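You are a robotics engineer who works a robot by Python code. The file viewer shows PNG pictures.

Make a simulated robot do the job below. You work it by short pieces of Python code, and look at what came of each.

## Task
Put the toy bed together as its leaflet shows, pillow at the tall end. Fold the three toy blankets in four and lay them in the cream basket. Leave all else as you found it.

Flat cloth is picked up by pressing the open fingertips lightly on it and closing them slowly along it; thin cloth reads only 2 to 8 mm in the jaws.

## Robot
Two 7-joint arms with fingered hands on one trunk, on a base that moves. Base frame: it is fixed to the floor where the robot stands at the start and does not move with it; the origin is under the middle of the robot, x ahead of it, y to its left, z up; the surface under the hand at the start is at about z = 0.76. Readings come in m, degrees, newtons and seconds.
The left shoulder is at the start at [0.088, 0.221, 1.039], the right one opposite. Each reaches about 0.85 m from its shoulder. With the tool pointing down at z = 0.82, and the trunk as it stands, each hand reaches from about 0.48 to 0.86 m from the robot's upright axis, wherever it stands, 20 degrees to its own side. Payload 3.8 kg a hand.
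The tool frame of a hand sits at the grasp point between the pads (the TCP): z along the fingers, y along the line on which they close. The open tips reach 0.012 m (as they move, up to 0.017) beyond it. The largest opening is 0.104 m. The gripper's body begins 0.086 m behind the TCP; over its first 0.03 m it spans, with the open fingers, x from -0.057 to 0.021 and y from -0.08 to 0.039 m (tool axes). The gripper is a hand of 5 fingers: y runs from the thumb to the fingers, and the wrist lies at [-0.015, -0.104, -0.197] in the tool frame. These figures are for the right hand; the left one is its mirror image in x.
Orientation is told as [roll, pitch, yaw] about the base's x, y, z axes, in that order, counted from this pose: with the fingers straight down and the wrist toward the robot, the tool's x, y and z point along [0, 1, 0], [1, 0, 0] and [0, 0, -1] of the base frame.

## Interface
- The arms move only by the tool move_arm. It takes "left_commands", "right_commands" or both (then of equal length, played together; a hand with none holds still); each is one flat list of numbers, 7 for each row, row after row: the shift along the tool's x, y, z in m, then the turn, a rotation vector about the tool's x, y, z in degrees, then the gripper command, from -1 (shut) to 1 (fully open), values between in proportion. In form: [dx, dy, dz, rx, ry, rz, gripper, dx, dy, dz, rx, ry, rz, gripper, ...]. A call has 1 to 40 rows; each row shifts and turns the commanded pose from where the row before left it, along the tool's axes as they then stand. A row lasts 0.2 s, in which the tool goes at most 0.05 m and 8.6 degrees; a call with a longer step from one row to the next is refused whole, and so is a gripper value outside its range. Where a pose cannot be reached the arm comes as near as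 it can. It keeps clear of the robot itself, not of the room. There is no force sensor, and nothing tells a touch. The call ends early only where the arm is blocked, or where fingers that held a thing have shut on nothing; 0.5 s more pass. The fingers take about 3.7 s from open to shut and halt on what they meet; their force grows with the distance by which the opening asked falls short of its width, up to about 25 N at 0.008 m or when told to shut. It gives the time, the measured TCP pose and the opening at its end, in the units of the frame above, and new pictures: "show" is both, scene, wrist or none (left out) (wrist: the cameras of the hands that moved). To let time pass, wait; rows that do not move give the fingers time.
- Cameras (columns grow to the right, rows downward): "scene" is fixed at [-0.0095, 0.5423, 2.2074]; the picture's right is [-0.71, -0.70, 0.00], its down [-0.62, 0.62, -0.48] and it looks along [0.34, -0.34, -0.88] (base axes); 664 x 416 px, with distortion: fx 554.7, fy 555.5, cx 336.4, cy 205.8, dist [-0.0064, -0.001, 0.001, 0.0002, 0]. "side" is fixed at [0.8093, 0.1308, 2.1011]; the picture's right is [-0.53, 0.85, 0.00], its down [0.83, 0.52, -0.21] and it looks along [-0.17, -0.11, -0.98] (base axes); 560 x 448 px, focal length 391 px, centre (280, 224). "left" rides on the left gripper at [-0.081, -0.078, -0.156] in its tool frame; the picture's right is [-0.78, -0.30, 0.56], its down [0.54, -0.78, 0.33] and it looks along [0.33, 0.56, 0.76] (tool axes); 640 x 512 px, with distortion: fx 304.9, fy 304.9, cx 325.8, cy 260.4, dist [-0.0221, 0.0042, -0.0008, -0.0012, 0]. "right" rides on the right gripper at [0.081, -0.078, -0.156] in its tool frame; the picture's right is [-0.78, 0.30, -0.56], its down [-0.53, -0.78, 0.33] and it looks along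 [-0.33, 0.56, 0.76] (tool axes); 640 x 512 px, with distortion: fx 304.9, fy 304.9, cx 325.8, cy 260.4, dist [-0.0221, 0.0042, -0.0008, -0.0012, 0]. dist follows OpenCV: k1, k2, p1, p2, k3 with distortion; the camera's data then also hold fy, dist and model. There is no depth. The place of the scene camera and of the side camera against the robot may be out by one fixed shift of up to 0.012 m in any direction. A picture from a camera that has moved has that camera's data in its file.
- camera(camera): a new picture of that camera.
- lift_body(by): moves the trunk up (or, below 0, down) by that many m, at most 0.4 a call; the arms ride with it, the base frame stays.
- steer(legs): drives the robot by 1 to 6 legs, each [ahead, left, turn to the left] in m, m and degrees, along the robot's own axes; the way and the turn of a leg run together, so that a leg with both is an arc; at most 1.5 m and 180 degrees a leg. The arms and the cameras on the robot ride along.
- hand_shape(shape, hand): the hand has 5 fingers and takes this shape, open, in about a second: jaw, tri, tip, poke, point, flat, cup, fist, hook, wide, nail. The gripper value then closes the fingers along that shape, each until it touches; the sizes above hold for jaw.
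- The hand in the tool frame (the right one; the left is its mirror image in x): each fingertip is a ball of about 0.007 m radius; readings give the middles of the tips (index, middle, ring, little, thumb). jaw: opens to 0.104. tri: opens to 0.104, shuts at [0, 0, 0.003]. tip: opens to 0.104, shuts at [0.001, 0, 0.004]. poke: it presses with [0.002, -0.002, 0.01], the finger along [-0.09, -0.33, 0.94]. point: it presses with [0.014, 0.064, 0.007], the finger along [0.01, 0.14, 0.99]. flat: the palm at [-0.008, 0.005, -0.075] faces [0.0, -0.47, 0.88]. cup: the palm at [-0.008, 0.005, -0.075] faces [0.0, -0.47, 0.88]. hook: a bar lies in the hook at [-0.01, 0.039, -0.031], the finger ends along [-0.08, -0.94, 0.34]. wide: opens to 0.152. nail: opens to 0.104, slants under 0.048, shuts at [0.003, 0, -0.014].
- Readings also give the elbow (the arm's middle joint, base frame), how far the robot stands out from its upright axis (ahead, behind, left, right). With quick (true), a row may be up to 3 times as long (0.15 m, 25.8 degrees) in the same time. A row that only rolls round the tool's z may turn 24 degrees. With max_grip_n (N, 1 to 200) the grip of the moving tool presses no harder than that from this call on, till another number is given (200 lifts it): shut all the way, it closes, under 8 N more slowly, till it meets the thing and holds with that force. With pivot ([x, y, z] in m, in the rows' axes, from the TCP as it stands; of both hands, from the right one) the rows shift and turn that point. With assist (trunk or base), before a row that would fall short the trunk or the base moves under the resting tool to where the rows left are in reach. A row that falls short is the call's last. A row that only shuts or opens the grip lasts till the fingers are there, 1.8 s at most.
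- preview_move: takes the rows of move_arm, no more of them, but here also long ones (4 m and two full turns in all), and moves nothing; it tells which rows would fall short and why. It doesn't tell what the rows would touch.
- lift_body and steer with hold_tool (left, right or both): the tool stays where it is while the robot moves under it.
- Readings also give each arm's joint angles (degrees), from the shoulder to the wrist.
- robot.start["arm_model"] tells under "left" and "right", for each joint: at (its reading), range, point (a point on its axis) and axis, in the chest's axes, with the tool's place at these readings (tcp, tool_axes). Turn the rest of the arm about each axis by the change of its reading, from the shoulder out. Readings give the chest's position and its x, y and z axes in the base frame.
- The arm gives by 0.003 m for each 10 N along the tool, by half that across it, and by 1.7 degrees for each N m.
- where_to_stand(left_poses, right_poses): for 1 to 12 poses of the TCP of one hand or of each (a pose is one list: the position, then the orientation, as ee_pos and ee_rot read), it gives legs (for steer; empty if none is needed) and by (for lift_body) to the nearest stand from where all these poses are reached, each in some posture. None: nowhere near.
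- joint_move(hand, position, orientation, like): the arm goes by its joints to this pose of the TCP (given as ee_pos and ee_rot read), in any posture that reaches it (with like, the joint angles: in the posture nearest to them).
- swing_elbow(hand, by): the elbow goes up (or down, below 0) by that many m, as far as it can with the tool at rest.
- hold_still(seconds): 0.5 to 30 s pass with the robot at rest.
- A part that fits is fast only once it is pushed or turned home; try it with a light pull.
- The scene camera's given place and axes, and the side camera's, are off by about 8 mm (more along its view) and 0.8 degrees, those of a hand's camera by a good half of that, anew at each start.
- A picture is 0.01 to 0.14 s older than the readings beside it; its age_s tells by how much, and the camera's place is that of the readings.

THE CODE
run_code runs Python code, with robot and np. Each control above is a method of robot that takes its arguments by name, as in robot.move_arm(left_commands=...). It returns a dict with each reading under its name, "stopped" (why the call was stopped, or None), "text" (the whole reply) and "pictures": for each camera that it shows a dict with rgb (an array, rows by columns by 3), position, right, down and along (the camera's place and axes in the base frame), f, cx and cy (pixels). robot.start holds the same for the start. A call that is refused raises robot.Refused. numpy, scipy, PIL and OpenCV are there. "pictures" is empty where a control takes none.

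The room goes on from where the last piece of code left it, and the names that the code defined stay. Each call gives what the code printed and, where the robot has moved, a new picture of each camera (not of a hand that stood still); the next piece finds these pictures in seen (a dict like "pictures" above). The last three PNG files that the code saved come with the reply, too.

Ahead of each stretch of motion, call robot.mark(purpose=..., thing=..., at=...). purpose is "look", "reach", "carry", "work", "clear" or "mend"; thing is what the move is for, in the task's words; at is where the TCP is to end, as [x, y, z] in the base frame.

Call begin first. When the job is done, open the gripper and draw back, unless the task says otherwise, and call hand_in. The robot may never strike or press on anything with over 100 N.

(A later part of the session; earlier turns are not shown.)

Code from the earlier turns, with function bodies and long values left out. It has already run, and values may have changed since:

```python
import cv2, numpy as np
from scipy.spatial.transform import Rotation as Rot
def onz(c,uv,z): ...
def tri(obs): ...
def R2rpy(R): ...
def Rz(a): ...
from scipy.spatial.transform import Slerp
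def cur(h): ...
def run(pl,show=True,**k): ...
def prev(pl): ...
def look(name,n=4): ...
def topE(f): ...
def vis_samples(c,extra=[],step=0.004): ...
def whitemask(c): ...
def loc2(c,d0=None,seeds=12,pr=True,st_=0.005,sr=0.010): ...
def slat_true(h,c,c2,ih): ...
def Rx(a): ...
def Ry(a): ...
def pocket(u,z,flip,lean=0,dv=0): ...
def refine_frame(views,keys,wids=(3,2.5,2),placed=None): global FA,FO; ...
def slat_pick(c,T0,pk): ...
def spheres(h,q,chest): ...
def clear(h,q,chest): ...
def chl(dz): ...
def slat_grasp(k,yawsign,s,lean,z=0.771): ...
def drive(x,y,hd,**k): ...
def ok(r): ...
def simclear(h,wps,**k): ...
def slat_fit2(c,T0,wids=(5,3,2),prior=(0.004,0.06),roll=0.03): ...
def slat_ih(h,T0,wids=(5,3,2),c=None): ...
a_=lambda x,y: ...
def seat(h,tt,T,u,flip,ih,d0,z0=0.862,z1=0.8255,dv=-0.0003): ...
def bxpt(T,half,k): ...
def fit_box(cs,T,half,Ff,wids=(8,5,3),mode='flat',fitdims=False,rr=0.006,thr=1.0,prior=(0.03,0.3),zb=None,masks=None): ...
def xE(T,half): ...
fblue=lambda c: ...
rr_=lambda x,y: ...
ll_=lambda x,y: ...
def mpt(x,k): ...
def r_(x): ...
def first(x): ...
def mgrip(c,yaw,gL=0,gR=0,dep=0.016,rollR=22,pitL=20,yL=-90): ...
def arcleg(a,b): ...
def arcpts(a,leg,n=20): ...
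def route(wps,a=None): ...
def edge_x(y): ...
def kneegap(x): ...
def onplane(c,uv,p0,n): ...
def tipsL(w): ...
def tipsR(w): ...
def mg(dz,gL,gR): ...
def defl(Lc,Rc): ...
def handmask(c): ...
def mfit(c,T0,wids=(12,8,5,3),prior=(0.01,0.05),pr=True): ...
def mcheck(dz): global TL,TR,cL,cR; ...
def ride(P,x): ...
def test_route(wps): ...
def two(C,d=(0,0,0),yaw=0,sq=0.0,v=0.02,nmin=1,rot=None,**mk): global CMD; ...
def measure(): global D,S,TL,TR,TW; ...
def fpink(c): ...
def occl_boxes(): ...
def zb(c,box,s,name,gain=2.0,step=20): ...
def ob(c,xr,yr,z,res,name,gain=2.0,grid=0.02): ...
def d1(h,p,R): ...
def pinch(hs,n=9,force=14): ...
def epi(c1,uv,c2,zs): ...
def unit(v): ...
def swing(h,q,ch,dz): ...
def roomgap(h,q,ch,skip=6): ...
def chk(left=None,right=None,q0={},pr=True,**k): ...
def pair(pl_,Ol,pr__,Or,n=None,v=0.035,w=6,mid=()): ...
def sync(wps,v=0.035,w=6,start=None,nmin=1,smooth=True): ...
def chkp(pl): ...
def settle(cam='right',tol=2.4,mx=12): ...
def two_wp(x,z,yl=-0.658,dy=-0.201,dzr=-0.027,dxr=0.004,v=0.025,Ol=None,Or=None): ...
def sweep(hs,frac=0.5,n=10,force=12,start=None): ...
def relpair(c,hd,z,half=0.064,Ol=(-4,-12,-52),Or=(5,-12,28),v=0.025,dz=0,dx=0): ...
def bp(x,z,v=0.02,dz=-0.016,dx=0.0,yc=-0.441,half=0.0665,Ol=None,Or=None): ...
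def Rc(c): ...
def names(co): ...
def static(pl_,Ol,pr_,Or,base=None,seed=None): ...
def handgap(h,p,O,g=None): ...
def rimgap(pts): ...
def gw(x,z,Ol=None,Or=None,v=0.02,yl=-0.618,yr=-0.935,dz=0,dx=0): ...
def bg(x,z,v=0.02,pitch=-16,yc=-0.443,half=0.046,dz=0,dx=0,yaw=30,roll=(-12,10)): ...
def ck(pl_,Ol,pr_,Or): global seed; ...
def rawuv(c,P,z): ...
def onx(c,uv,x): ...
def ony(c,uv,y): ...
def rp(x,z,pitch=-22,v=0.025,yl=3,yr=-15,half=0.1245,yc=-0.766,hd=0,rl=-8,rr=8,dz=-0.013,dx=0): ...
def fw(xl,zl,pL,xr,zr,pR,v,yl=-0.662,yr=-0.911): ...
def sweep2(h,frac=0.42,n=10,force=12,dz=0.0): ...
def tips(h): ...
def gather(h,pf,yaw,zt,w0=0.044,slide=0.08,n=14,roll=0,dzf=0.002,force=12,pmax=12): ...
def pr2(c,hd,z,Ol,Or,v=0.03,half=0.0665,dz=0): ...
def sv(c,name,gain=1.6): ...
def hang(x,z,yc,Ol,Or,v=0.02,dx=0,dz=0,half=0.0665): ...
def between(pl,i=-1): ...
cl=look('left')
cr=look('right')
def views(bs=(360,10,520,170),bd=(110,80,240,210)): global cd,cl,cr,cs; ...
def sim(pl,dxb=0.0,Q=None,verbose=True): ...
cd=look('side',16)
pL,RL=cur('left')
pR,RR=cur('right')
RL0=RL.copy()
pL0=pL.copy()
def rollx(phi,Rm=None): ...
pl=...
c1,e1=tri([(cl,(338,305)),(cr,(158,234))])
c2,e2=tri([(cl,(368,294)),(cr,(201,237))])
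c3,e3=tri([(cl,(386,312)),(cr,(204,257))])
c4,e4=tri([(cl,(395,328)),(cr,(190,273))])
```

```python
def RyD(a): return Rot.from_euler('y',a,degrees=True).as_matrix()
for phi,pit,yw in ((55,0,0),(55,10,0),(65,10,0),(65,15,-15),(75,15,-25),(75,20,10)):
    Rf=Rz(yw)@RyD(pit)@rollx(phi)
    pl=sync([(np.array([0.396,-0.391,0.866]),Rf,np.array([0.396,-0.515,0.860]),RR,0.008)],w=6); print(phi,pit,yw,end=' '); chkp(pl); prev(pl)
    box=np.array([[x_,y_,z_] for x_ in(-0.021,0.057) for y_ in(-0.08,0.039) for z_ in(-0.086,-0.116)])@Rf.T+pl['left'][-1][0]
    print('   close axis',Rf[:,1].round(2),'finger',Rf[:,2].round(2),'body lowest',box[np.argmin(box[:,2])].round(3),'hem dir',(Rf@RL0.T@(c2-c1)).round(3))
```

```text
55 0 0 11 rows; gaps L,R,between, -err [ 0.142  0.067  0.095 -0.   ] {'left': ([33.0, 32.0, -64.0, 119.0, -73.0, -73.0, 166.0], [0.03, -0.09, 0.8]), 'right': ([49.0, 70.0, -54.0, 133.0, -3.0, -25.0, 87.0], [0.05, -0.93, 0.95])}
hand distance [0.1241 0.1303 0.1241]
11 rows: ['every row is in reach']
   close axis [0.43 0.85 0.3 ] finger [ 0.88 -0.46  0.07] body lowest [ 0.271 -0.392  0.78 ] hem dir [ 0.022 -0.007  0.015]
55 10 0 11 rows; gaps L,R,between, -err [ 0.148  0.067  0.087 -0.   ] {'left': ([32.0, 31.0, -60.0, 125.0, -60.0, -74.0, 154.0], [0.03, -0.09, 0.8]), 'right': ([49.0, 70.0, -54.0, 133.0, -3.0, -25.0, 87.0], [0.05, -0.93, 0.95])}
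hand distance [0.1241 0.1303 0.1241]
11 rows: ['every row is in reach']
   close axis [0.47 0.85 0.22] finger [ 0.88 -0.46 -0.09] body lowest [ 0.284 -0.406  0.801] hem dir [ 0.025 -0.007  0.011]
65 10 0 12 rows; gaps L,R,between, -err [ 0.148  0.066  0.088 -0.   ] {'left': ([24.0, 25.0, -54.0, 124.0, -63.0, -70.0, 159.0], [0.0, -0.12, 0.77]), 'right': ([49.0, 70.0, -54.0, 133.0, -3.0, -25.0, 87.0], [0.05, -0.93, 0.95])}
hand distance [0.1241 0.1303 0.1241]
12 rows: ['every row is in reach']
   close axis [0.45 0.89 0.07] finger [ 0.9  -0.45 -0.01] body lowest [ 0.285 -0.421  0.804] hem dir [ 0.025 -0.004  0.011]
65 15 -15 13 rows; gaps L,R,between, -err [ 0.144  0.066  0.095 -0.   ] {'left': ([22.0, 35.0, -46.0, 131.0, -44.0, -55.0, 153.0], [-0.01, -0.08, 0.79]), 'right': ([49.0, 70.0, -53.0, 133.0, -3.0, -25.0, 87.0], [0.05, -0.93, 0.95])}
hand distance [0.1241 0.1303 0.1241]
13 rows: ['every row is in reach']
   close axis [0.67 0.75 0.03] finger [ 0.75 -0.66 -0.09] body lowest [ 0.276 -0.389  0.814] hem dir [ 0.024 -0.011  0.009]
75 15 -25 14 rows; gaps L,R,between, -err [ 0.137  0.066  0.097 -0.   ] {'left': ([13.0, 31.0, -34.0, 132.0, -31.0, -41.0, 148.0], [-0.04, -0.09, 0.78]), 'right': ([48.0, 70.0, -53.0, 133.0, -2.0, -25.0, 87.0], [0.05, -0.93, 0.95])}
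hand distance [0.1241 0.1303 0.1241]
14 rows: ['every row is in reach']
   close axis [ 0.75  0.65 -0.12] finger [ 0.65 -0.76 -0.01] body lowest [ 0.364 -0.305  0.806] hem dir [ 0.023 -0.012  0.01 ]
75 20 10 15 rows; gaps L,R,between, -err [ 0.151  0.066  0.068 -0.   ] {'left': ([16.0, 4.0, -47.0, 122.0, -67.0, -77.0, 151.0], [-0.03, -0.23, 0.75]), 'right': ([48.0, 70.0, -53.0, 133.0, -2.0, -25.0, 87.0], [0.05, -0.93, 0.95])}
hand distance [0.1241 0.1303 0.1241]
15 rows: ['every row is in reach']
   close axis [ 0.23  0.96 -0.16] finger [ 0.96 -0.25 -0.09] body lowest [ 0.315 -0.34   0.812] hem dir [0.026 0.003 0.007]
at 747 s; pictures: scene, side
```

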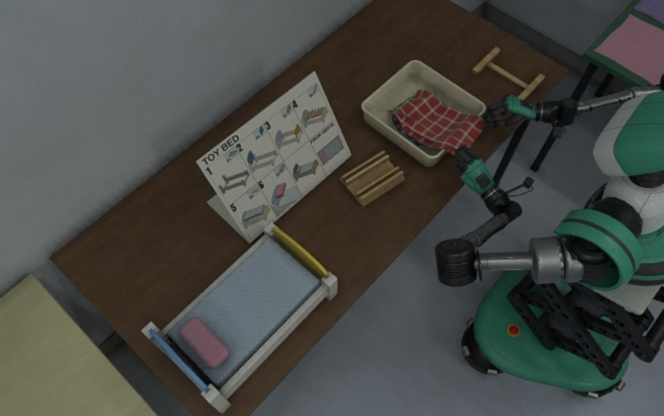

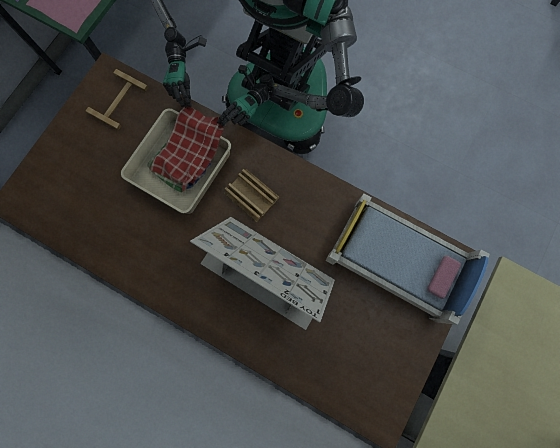

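```python
def frame(az,el,tilt):
    d=np.array([np.cos(np.radians(el))*np.cos(np.radians(az)),np.cos(np.radians(el))*np.sin(np.radians(az)),np.sin(np.radians(el))])
    u=np.array([0,0,1.])-d*d[2]; u/=np.linalg.norm(u); l=np.cross(u,d)
    y=np.cos(np.radians(tilt))*u+np.sin(np.radians(tilt))*l
    return np.c_[np.cross(y,d),y,d]
for az,el,tilt in ((-15,-10,100),(-15,-15,110),(-15,-20,120),(-25,-15,110),(-25,-20,120),(-25,-25,130),(-10,-25,120),(-35,-15,120)):
    Rf=frame(az,el,tilt)
    pl=sync([(np.array([0.394,-0.393,0.868]),Rf,np.array([0.394,-0.515,0.858]),RR,0.008)],w=6); print(az,el,tilt,end=' '); chkp(pl); prev(pl)
    box=np.array([[x_,y_,z_] for x_ in(-0.021,0.057) for y_ in(-0.08,0.039) for z_ in(-0.086,-0.116)])@Rf.T+pl['left'][-1][0]
    print('   close axis',Rf[:,1].round(2),'body lowest',box[np.argmin(box[:,2])].round(3))
```

```text
-15 -10 100 15 rows; gaps L,R,between, -err [ 0.151  0.066  0.055 -0.   ] {'left': ([17.0, 2.0, -46.0, 123.0, -63.0, -81.0, 144.0], [-0.02, -0.24, 0.75]), 'right': ([47.0, 70.0, -53.0, 134.0, -3.0, -25.0, 87.0], [0.05, -0.93, 0.95])}
hand distance [0.1224 0.1303 0.1224]
15 rows: ['every row is in reach']
   close axis [ 0.23  0.96 -0.17] body lowest [ 0.309 -0.341  0.821]
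-15 -15 110 16 rows; gaps L,R,between, -err [ 0.151  0.067  0.034 -0.   ] {'left': ([17.0, -6.0, -43.0, 125.0, -58.0, -85.0, 140.0], [-0.02, -0.28, 0.75]), 'right': ([47.0, 70.0, -53.0, 134.0, -3.0, -25.0, 87.0], [0.05, -0.93, 0.95])}
hand distance [0.1224 0.1303 0.1224]
16 rows: ['every row is in reach']
   close axis [ 0.16  0.93 -0.33] body lowest [ 0.301 -0.35   0.826]
-15 -20 120 18 rows; gaps L,R,between, -err [ 0.151  0.067  0.027 -0.   ] {'left': ([19.0, -12.0, -40.0, 125.0, -53.0, -93.0, 138.0], [-0.01, -0.31, 0.76]), 'right': ([47.0, 70.0, -52.0, 134.0, -3.0, -25.0, 87.0], [0.05, -0.93, 0.95])}
hand distance [0.1224 0.1303 0.1224]
18 rows: ['every row is in reach']
   close axis [ 0.06  0.88 -0.47] body lowest [ 0.295 -0.361  0.833]
-25 -15 110 16 rows; gaps L,R,between, -err [ 0.151  0.067  0.069 -0.   ] {'left': ([17.0, 2.0, -41.0, 130.0, -45.0, -81.0, 135.0], [-0.02, -0.23, 0.75]), 'right': ([47.0, 70.0, -53.0, 134.0, -3.0, -25.0, 87.0], [0.05, -0.93, 0.95])}
hand distance [0.1224 0.1303 0.1224]
16 rows: ['every row is in reach']
   close axis [ 0.32  0.89 -0.33] body lowest [ 0.31  -0.335  0.826]
-25 -20 120 18 rows; gaps L,R,between, -err [ 0.151  0.067  0.061 -0.   ] {'left': ([18.0, -7.0, -37.0, 130.0, -42.0, -90.0, 131.0], [-0.01, -0.28, 0.76]), 'right': ([47.0, 70.0, -52.0, 134.0, -3.0, -25.0, 87.0], [0.05, -0.93, 0.95])}
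hand distance [0.1224 0.1303 0.1224]
18 rows: ['every row is in reach']
   close axis [ 0.21  0.86 -0.47] body lowest [ 0.302 -0.344  0.833]
-25 -25 130 19 rows; gaps L,R,between, -err [ 0.151  0.066  0.053 -0.   ] {'left': ([22.0, -13.0, -34.0, 128.0, -39.0, -100.0, 131.0], [0.01, -0.31, 0.77]), 'right': ([47.0, 70.0, -52.0, 134.0, -3.0, -25.0, 87.0], [0.05, -0.93, 0.95])}
hand distance [0.1224 0.1303 0.1224]
19 rows: ['every row is in reach']
   close axis [ 0.08  0.81 -0.58] body lowest [ 0.294 -0.354  0.842]
-10 -25 120 18 rows; gaps L,R,between, -err [ 0.151  0.067  0.008 -0.   ] {'left': ([23.0, -16.0, -40.0, 120.0, -57.0, -101.0, 137.0], [0.01, -0.33, 0.77]), 'right': ([47.0, 70.0, -52.0, 134.0, -3.0, -25.0, 87.0], [0.05, -0.93, 0.95])}
hand distance [0.1224 0.1303 0.1224]
18 rows: ['every row is in reach']
   close axis [-0.06  0.89 -0.45] body lowest [ 0.289 -0.369  0.842]
-35 -15 120 17 rows; gaps L,R,between, -err [ 0.151  0.067  0.078 -0.   ] {'left': ([17.0, 4.0, -34.0, 135.0, -27.0, -81.0, 132.0], [-0.02, -0.22, 0.75]), 'right': ([47.0, 70.0, -53.0, 134.0, -3.0, -25.0, 87.0], [0.05, -0.93, 0.95])}
hand distance [0.1224 0.1303 0.1224]
17 rows: ['every row is in reach']
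   close axis [ 0.39  0.78 -0.48] body lowest [ 0.314 -0.331  0.824]
at 747 s; pictures: scene, side
```

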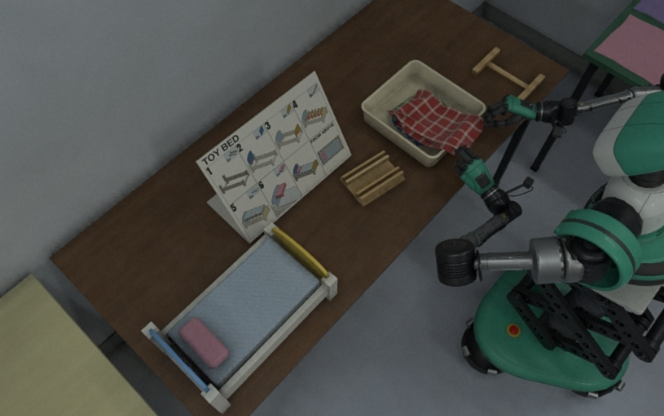

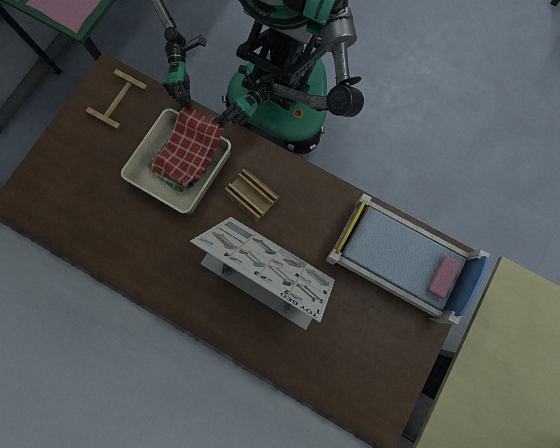

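```python
Rf=frame(-32,-20,122)
pl=sync([(np.array([0.394,-0.398,0.866]),Rf,np.array([0.394,-0.515,0.856]),RR,0.008)],w=6); m=chkp(pl); prev(pl)
low=min((np.array([[x_,y_,z_] for x_ in(-0.021,0.057) for y_ in(-0.08,0.039) for z_ in(-0.05,-0.086,-0.116)])@Rm.T+p)[:,2].min() for p,Rm,g in pl['left']); print('lowest',low)
if m[3]>-0.002 and m[2]>0.04 and low>0.775:
    robot.mark(purpose='mend',thing='red toy blanket, turned-over hem',at=[0.394,-0.398,0.866])
    run(pl); views(bs=(380,70,510,190),bd=(140,85,260,205))
```

```text
18 rows; gaps L,R,between, -err [ 0.151  0.066  0.07  -0.   ] {'left': ([19.0, -3.0, -35.0, 132.0, -32.0, -89.0, 129.0], [-0.01, -0.26, 0.75]), 'right': ([47.0, 70.0, -52.0, 133.0, -4.0, -25.0, 87.0], [0.05, -0.93, 0.95])}
hand distance [0.1174 0.1303 0.1174]
18 rows: ['every row is in reach']
lowest 0.7686482797582685
at 747 s; pictures: scene, side
```

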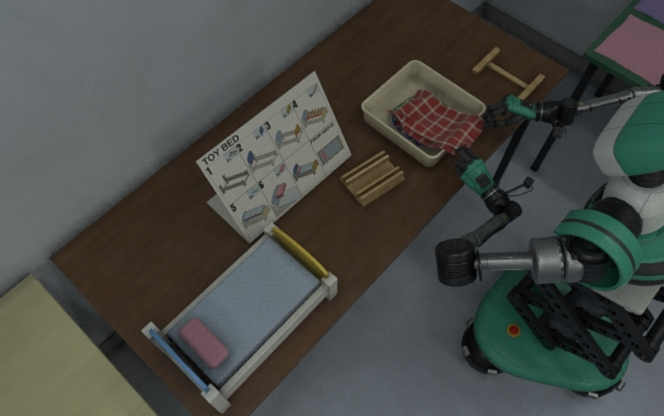

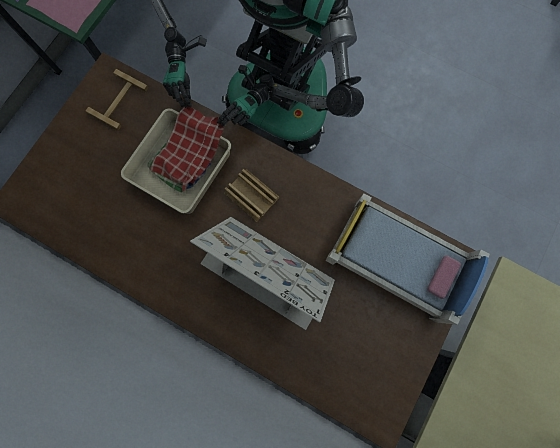

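```python
Rm1=Slerp([0,1],Rot.from_matrix([RL0,Rf]))(0.22).as_matrix()
pl=sync([(np.array([0.391,-0.389,0.866]),Rm1,np.array([0.392,-0.515,0.855]),RR,0.008),(np.array([0.394,-0.398,0.866]),Rf,np.array([0.394,-0.515,0.856]),RR,0.008)],w=6); m=chkp(pl); prev(pl)
lows=[(np.array([[x_,y_,z_] for x_ in(-0.021,0.057) for y_ in(-0.08,0.039) for z_ in(-0.05,-0.086,-0.116)])@Rm.T+p)[:,2].min() for p,Rm,g in pl['left']]; print(np.round(lows,3))
if m[3]>-0.002 and m[2]>0.04 and min(lows[1:])>=min(lows[0],0.775):
    robot.mark(purpose='mend',thing='red toy blanket, turned-over hem',at=[0.394,-0.398,0.866])
    run(pl); views(bs=(380,70,510,190),bd=(140,85,260,205))
```

```text
18 rows; gaps L,R,between, -err [ 0.151  0.072  0.068 -0.   ] {'left': ([19.0, -3.0, -35.0, 132.0, -32.0, -89.0, 129.0], [-0.01, -0.26, 0.75]), 'right': ([47.0, 70.0, -52.0, 133.0, -4.0, -25.0, 87.0], [0.05, -0.93, 0.95])}
hand distance [0.1174 0.1303 0.1174]
18 rows: ['every row is in reach']
[0.769 0.772 0.781 0.788 0.794 0.796 0.799 0.803 0.807 0.812 0.818 0.825
 0.832 0.828 0.825 0.823 0.82  0.819 0.818]
t 751.3 stopped: None base [-0.1309, -0.4525, 2.1] chest [-0.0838, -0.4491, 1.0533]
  left [0.3931, -0.3982, 0.8655] [-66.9, 29.9, 70.0] w 0.0029 q [33.7, 15.0, -44.0, 132.3, -18.3, -97.8, 148.2] elb [0.054, -0.167, 0.7761]
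  right [0.3934, -0.5151, 0.8565] [21.9, -40.0, 19.3] w 0.0025 q [49.0, 70.3, -54.7, 133.6, -4.8, -24.5, 89.1] elb [0.053, -0.9319, 0.951]
   ["left joints allow a turn about the tool's z of: [240.0, -60.0]", "right joints allow a turn about the tool's z of: [130.0, -300.0]"]
settle 2 0
at 751 s; pictures: scene, right, left, side, w.png, s.png, d.png
```

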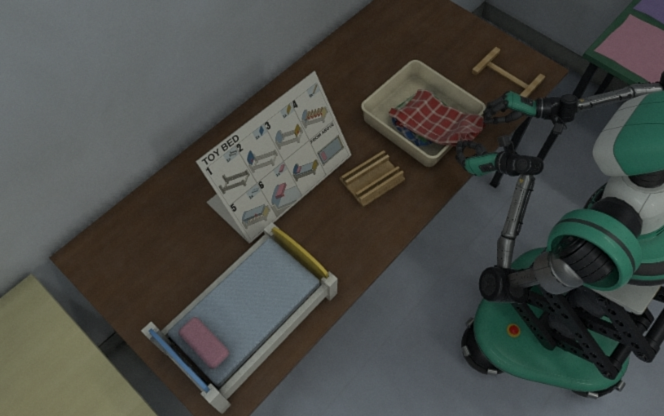

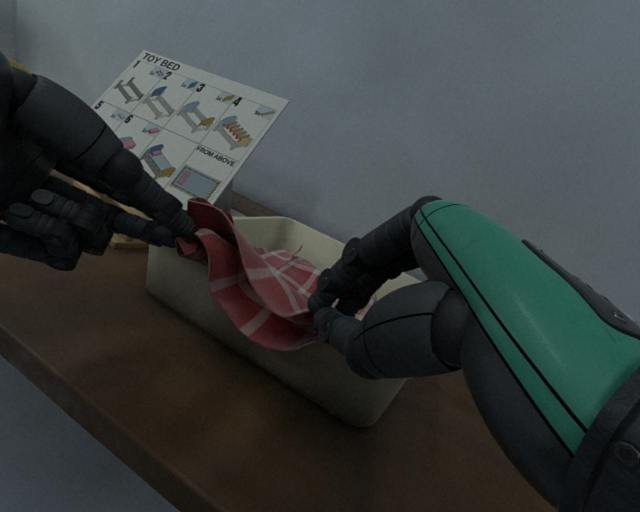

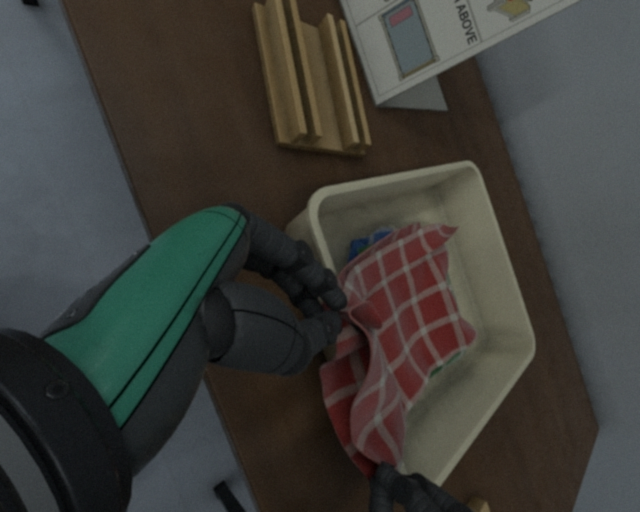

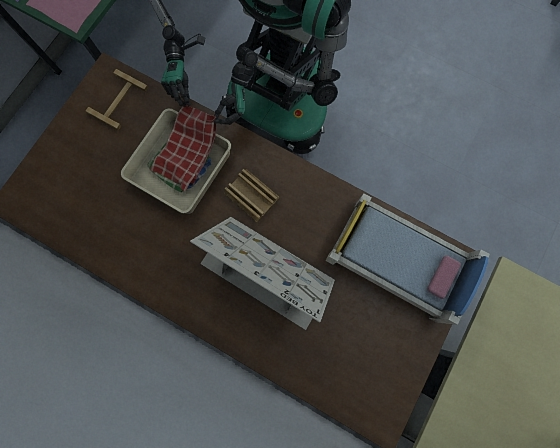

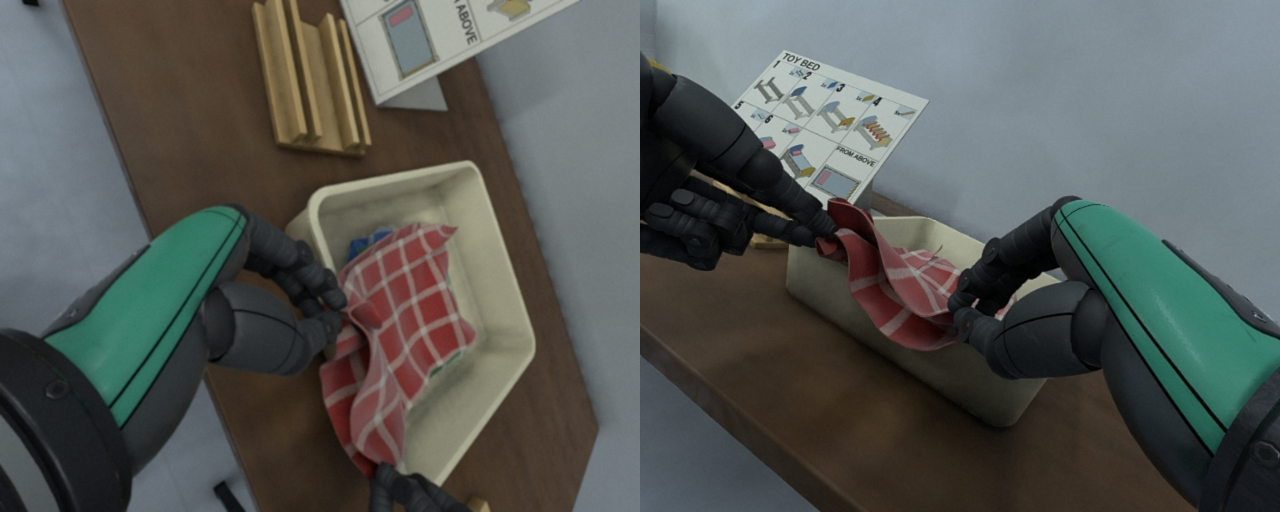

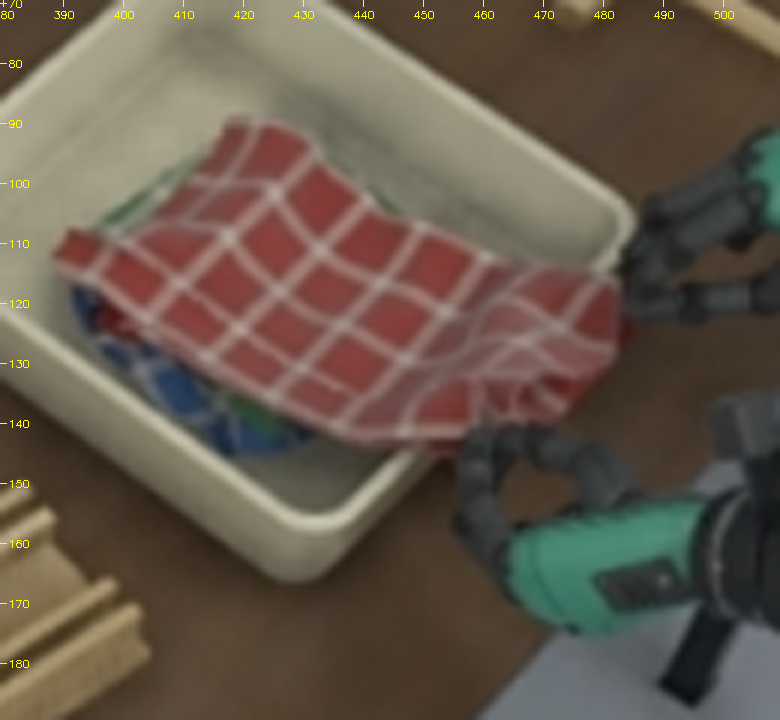

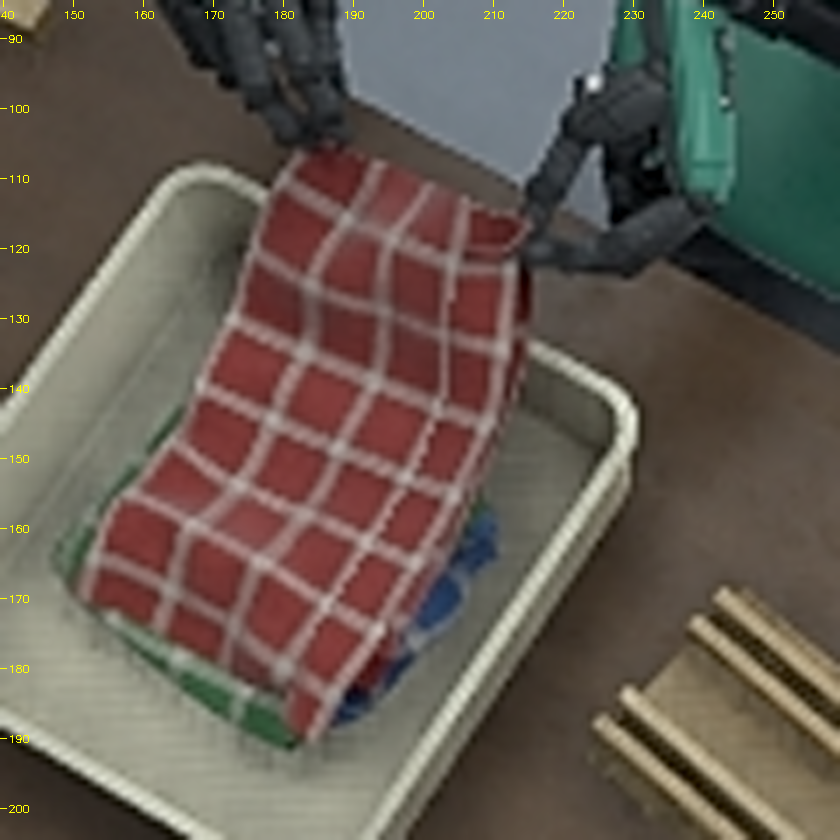

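```python
zb(cr,(130,170,340,370),5,'r.png',2.4,step=10); zb(cl,(290,210,490,490),3.8,'l.png',2.0,step=10)
```

```text
at 751 s; pictures: r.png, l.png
```

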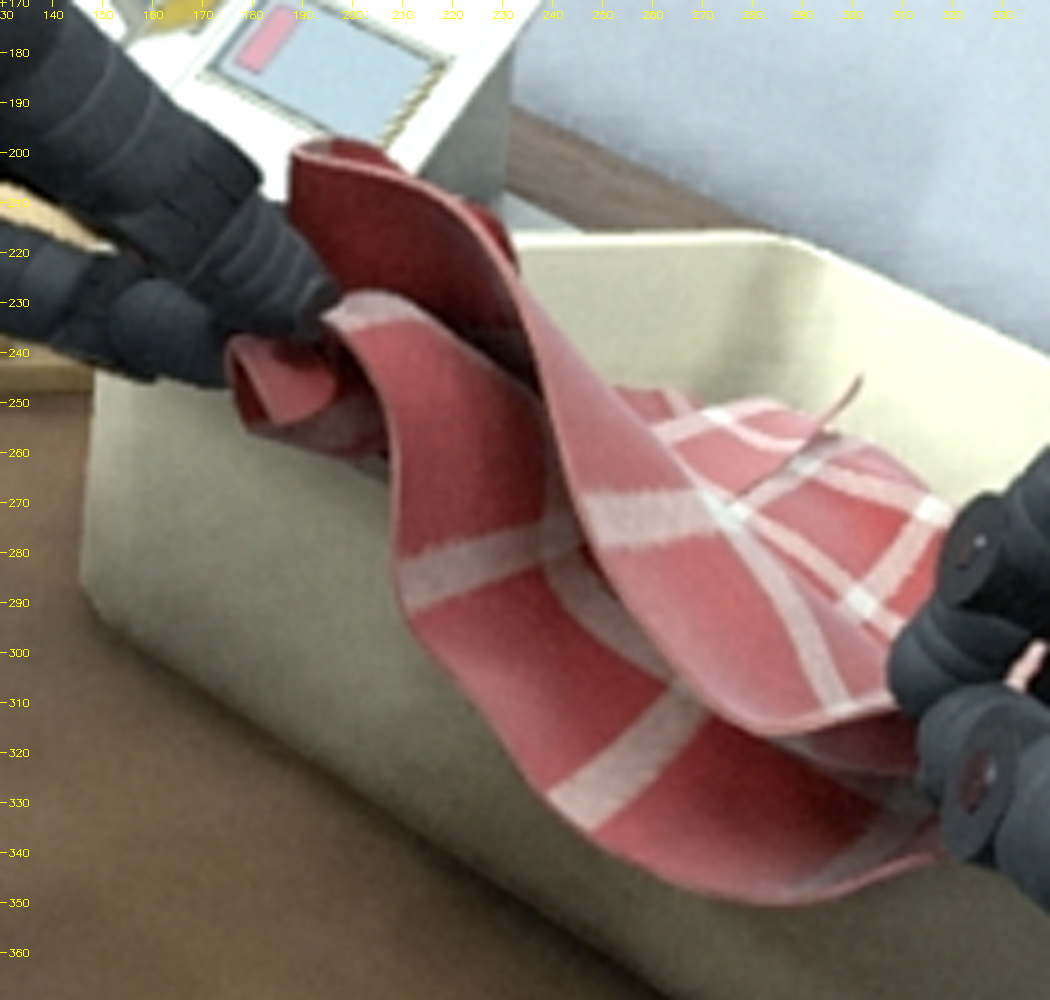

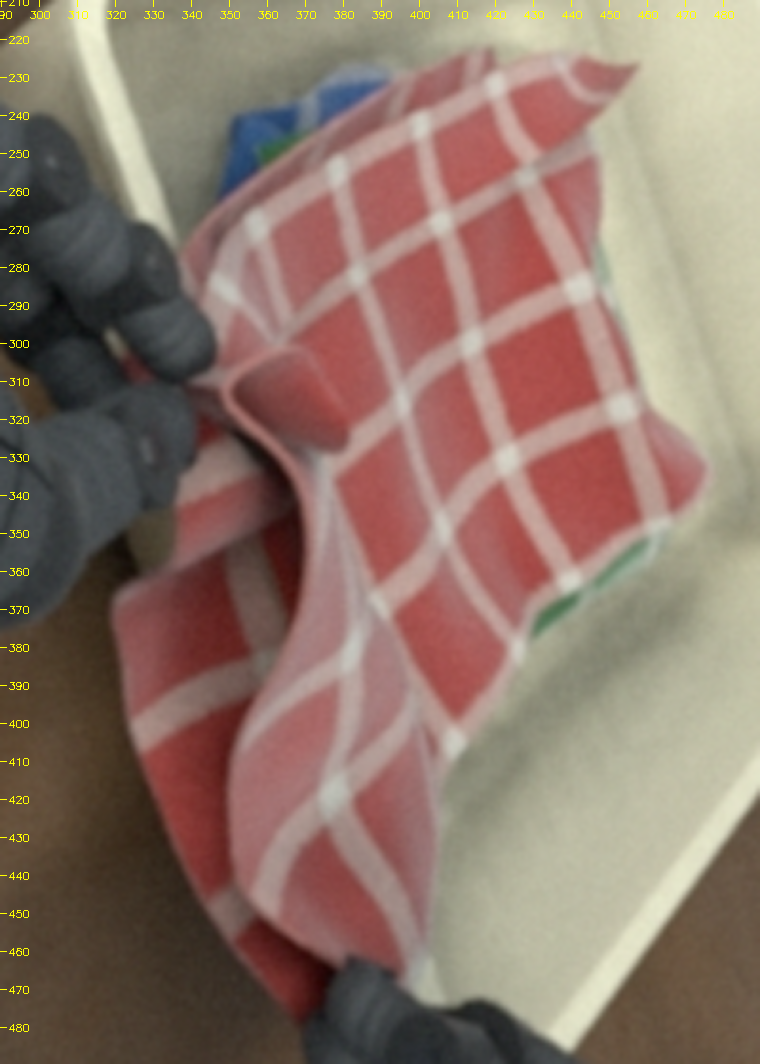

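```python
Rrel=frame(-22,-26,8)
pl=sync([(np.array([0.394,-0.389,0.862]),frame(-27,-22,40),np.array([0.394,-0.515,0.853]),RR,0.008),(np.array([0.394,-0.383,0.843]),Rrel,np.array([0.394,-0.515,0.846]),RR,0.008)],w=7); m=chkp(pl); prev(pl)
lows=[(np.array([[x_,y_,z_] for x_ in(-0.021,0.057) for y_ in(-0.08,0.039) for z_ in(-0.086,-0.116)])@Rm.T+p)[:,2].min() for p,Rm,g in pl['left']]; print(np.round(lows,3),np.round(R2rpy(Rrel),0))
if m[3]>-0.002 and m[2]>0.04 and min(lows)>0.785:
    robot.mark(purpose='mend',thing='red toy blanket, turned-over hem',at=[0.394,-0.383,0.843])
    run(pl); views(bs=(380,70,510,190),bd=(140,85,260,205))
```

```text
17 rows; gaps L,R,between, -err [ 0.137  0.065  0.081 -0.   ] {'left': ([23.0, 45.0, -47.0, 128.0, -65.0, -39.0, 101.0], [-0.01, -0.04, 0.82]), 'right': ([45.0, 69.0, -52.0, 133.0, -6.0, -24.0, 88.0], [0.05, -0.93, 0.94])}
hand distance [0.1172 0.132  0.132 ]
17 rows: ['every row is in reach']
[0.83  0.831 0.833 0.835 0.839 0.843 0.835 0.828 0.821 0.815 0.81  0.806
 0.804 0.804 0.803 0.802 0.802 0.802] [-16. -63.  -4.]
t 755.6 stopped: stopped in row 17 (left hand): the held thing left the tool; the commanded pose is now the measured one base [-0.1309, -0.4525, 2.1] chest [-0.0839, -0.4492, 1.0532]
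  left [0.3949, -0.3827, 0.8435] [-15.3, -62.7, -4.6] w 0.0 q [50.8, 54.5, -75.7, 128.3, -60.4, -55.1, 111.8] elb [0.056, -0.002, 0.889]
  right [0.394, -0.5148, 0.8456] [21.9, -40.0, 19.3] w 0.0025 q [48.9, 69.9, -56.4, 132.6, -8.9, -24.0, 92.0] elb [0.054, -0.931, 0.9479]
   ["left joints allow a turn about the tool's z of: [310.0, -160.0]", "right joints allow a turn about the tool's z of: [130.0, -300.0]", 'stopped in row 17 (left hand): the held thing left the tool; the commanded pose is now the measured one']
settle 3 0
at 756 s; pictures: scene, right, left, side, w.png, s.png, d.png
```

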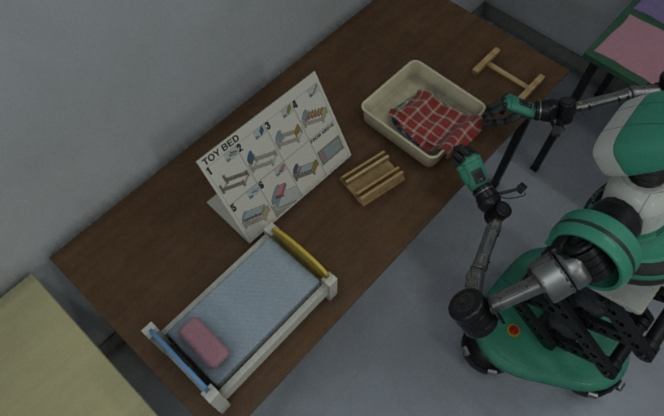

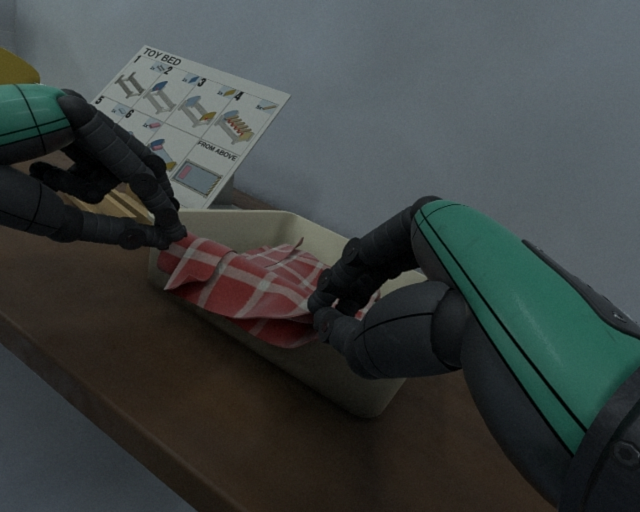

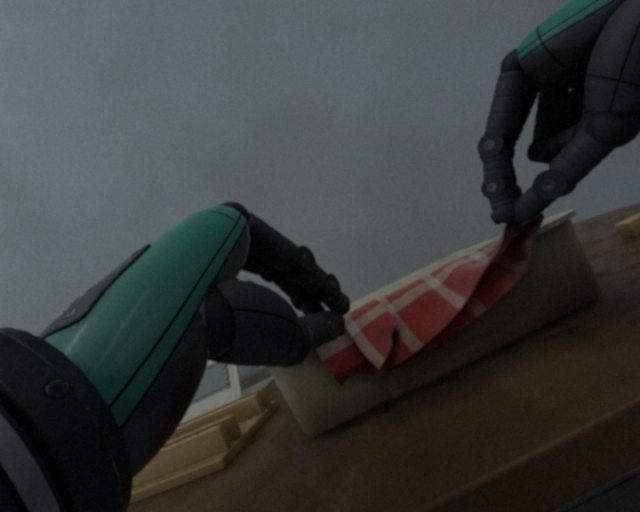

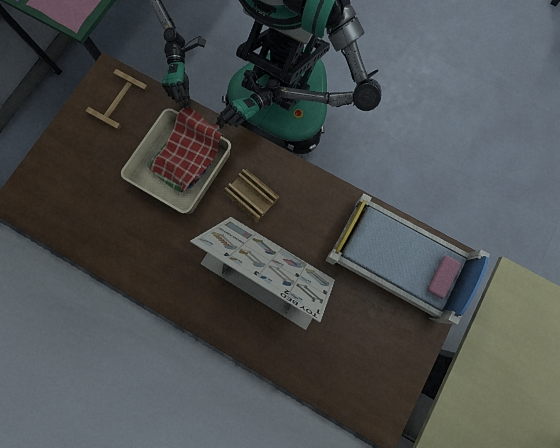

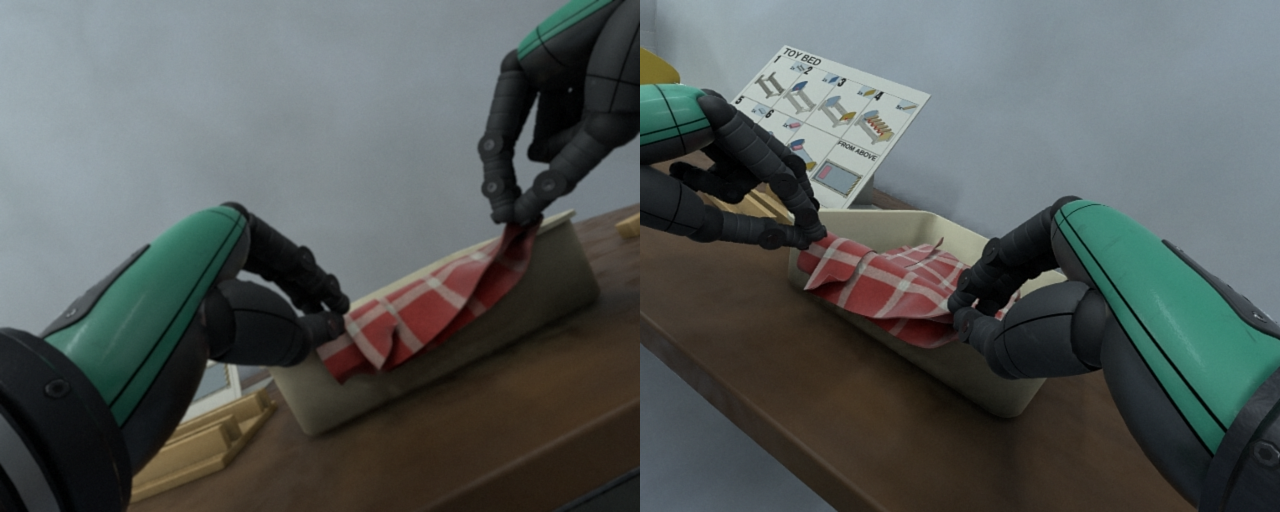

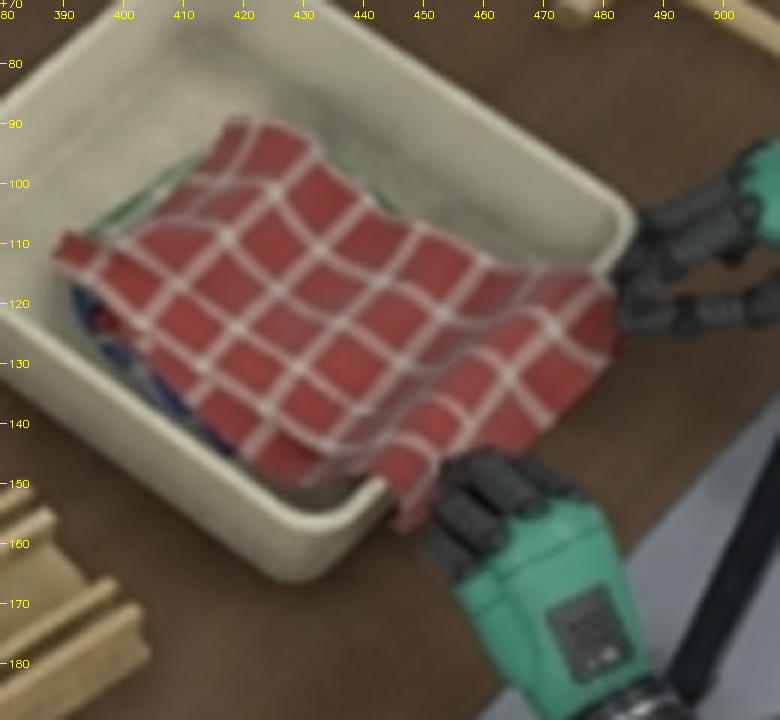

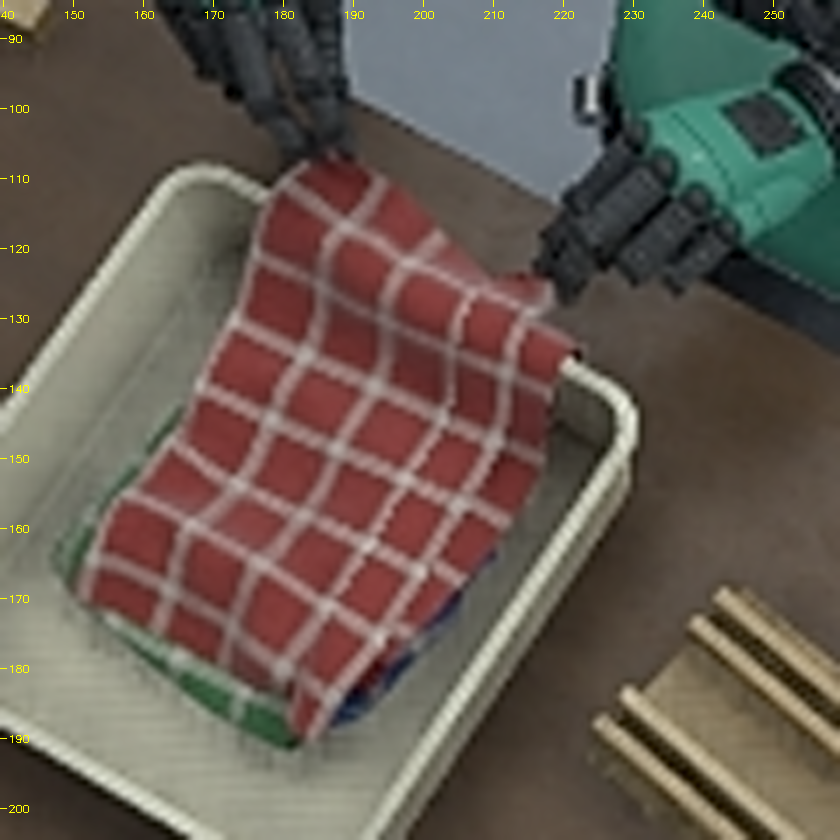

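```python
zb(cr,(130,200,340,370),5,'r.png',2.6,step=10); zb(cl,(290,260,480,410),6,'l.png',2.8,step=10); cd=look('side',16); ob(cd,(0.36,0.70),(-0.56,-0.30),0.82,0.00033,'o.png',1.6)
```

```text
at 756 s; pictures: r.png, l.png, o.png
```

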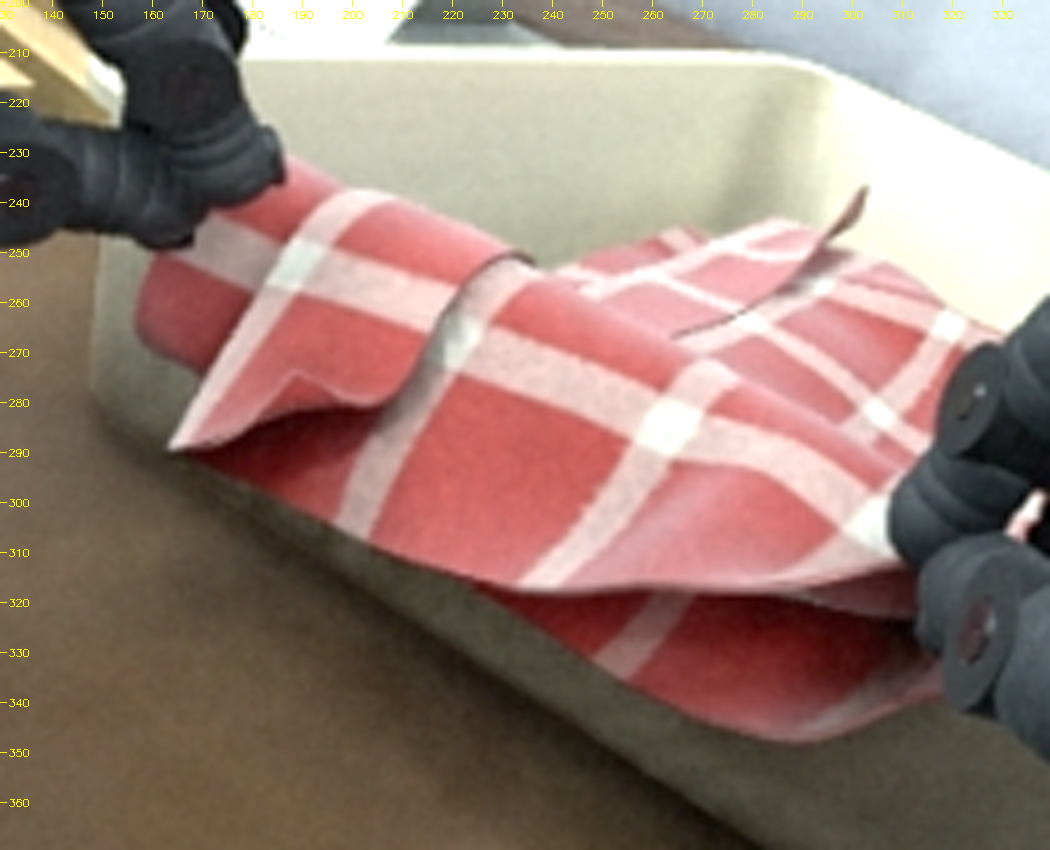

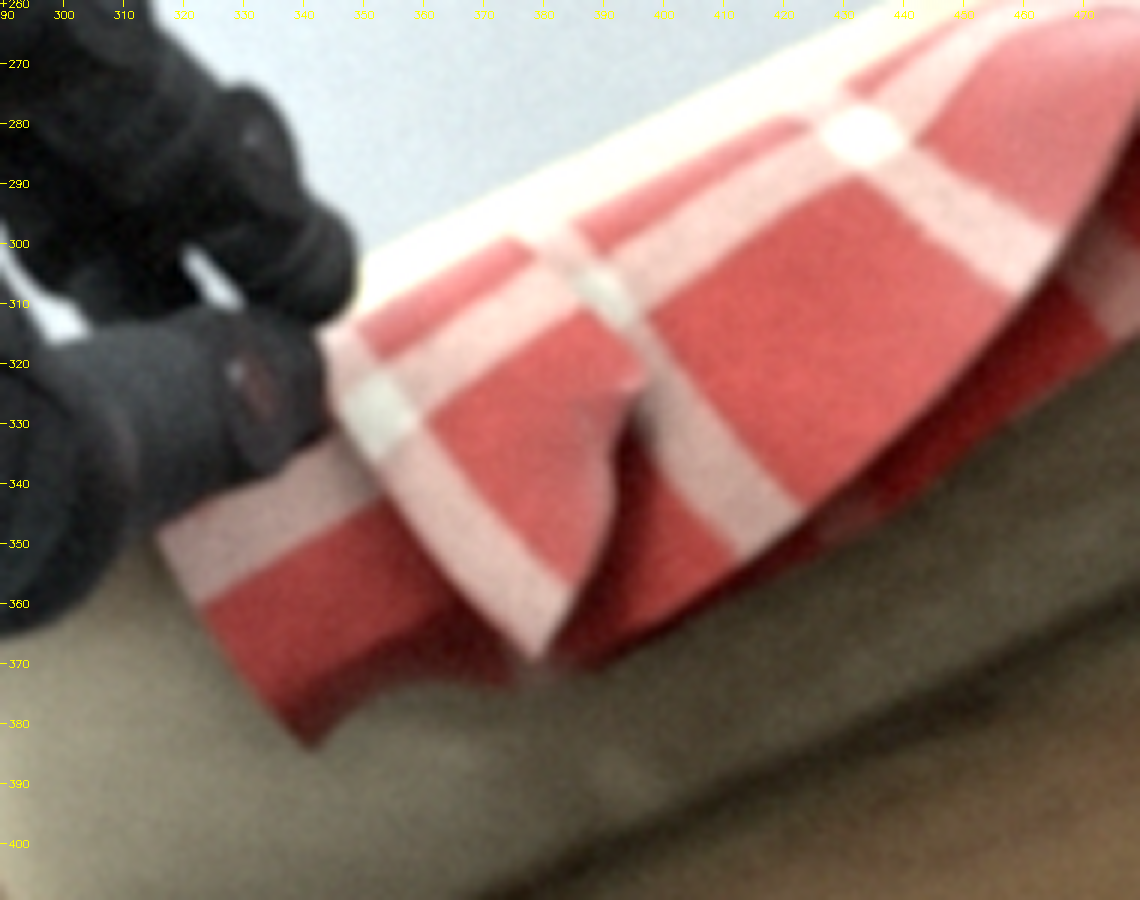

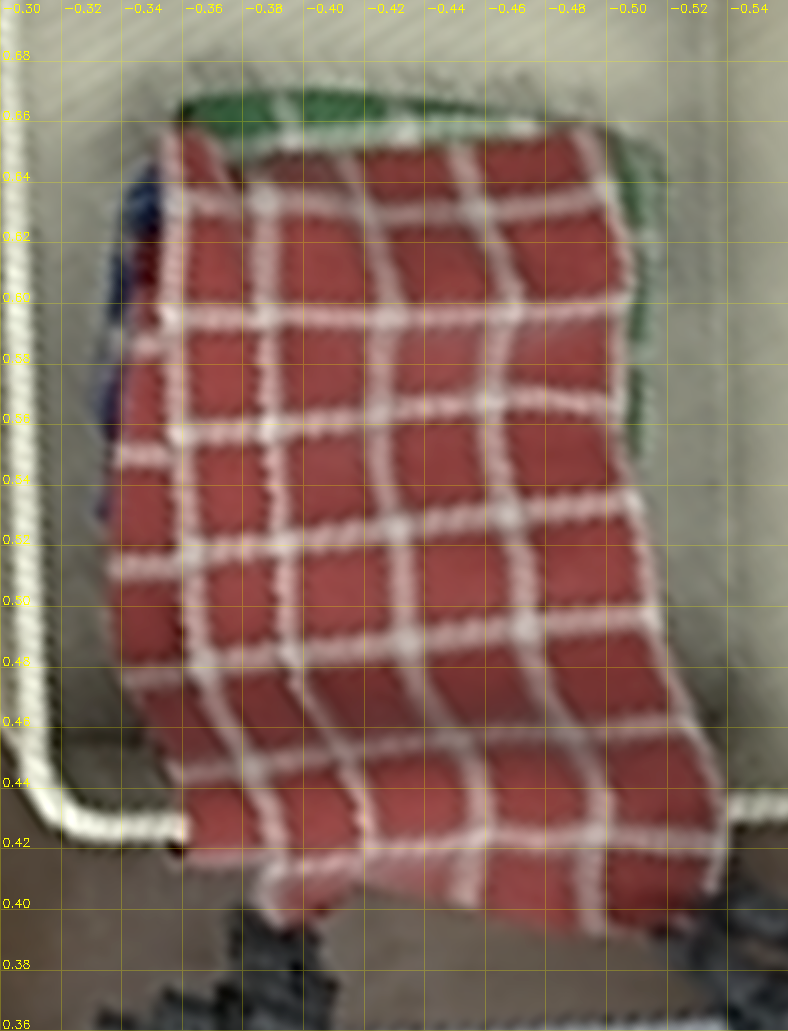

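```python
F={'crease end':((379,369),(164,289)),'hem corner':((397,322),(188,274)),'main stripe end':((418,349),(200,307)),'x1 crease':((353,329),(189,252)),'x2':((391,309),(221,268)),'x3':((433,282),(263,285)),'stripe2 end':((462,304),(238,317)),'inner corner':((341,384),(160,270))}
for k,(a,b) in F.items():
    p,e=tri([(cl,a),(cr,b)]); print(k,p.round(4),e)
print(tips('left')); 
cs=look('scene',16); zb(cs,(425,125,480,170),16,'s.png',1.8,step=5); zb(cl,(250,290,420,450),6,'l.png',3.2,step=10); zb(cr,(135,215,225,310),10,'r.png',3.0,step=5)
```

```text
crease end [ 0.3902 -0.3921  0.8007] [[-3.3, -2.7], [-0.1, 3.1]]
hem corner [ 0.3883 -0.4129  0.8228] [[-5.6, -4.3], [-0.1, 5.6]]
main stripe end [ 0.401  -0.4195  0.798 ] [[-1.7, -1.2], [-0.1, 1.6]]
x1 crease [ 0.4123 -0.3866  0.8261] [[-3.5, -2.8], [0.2, 3.6]]
x2 [ 0.4175 -0.4161  0.8262] [[-2.6, -1.9], [0.1, 2.7]]
x3 [ 0.4245 -0.4519  0.8291] [[-1.4, -0.9], [0.0, 1.4]]
stripe2 end [ 0.3976 -0.4555  0.8118] [[-1.1, -0.7], [-0.0, 1.0]]
inner corner [ 0.4094 -0.3641  0.7981] [[-4.3, -3.8], [0.0, 4.2]]
([[-0.0089, 0.0035, 0.0042], [0.0086, 0.0037, 0.0037], [-0.0004, -0.004, 0.0036]], [[0.3972, -0.3926, 0.8458], [0.4023, -0.376, 0.8441], [0.3959, -0.3841, 0.8384]])
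at 756 s; pictures: s.png, l.png, r.png
```

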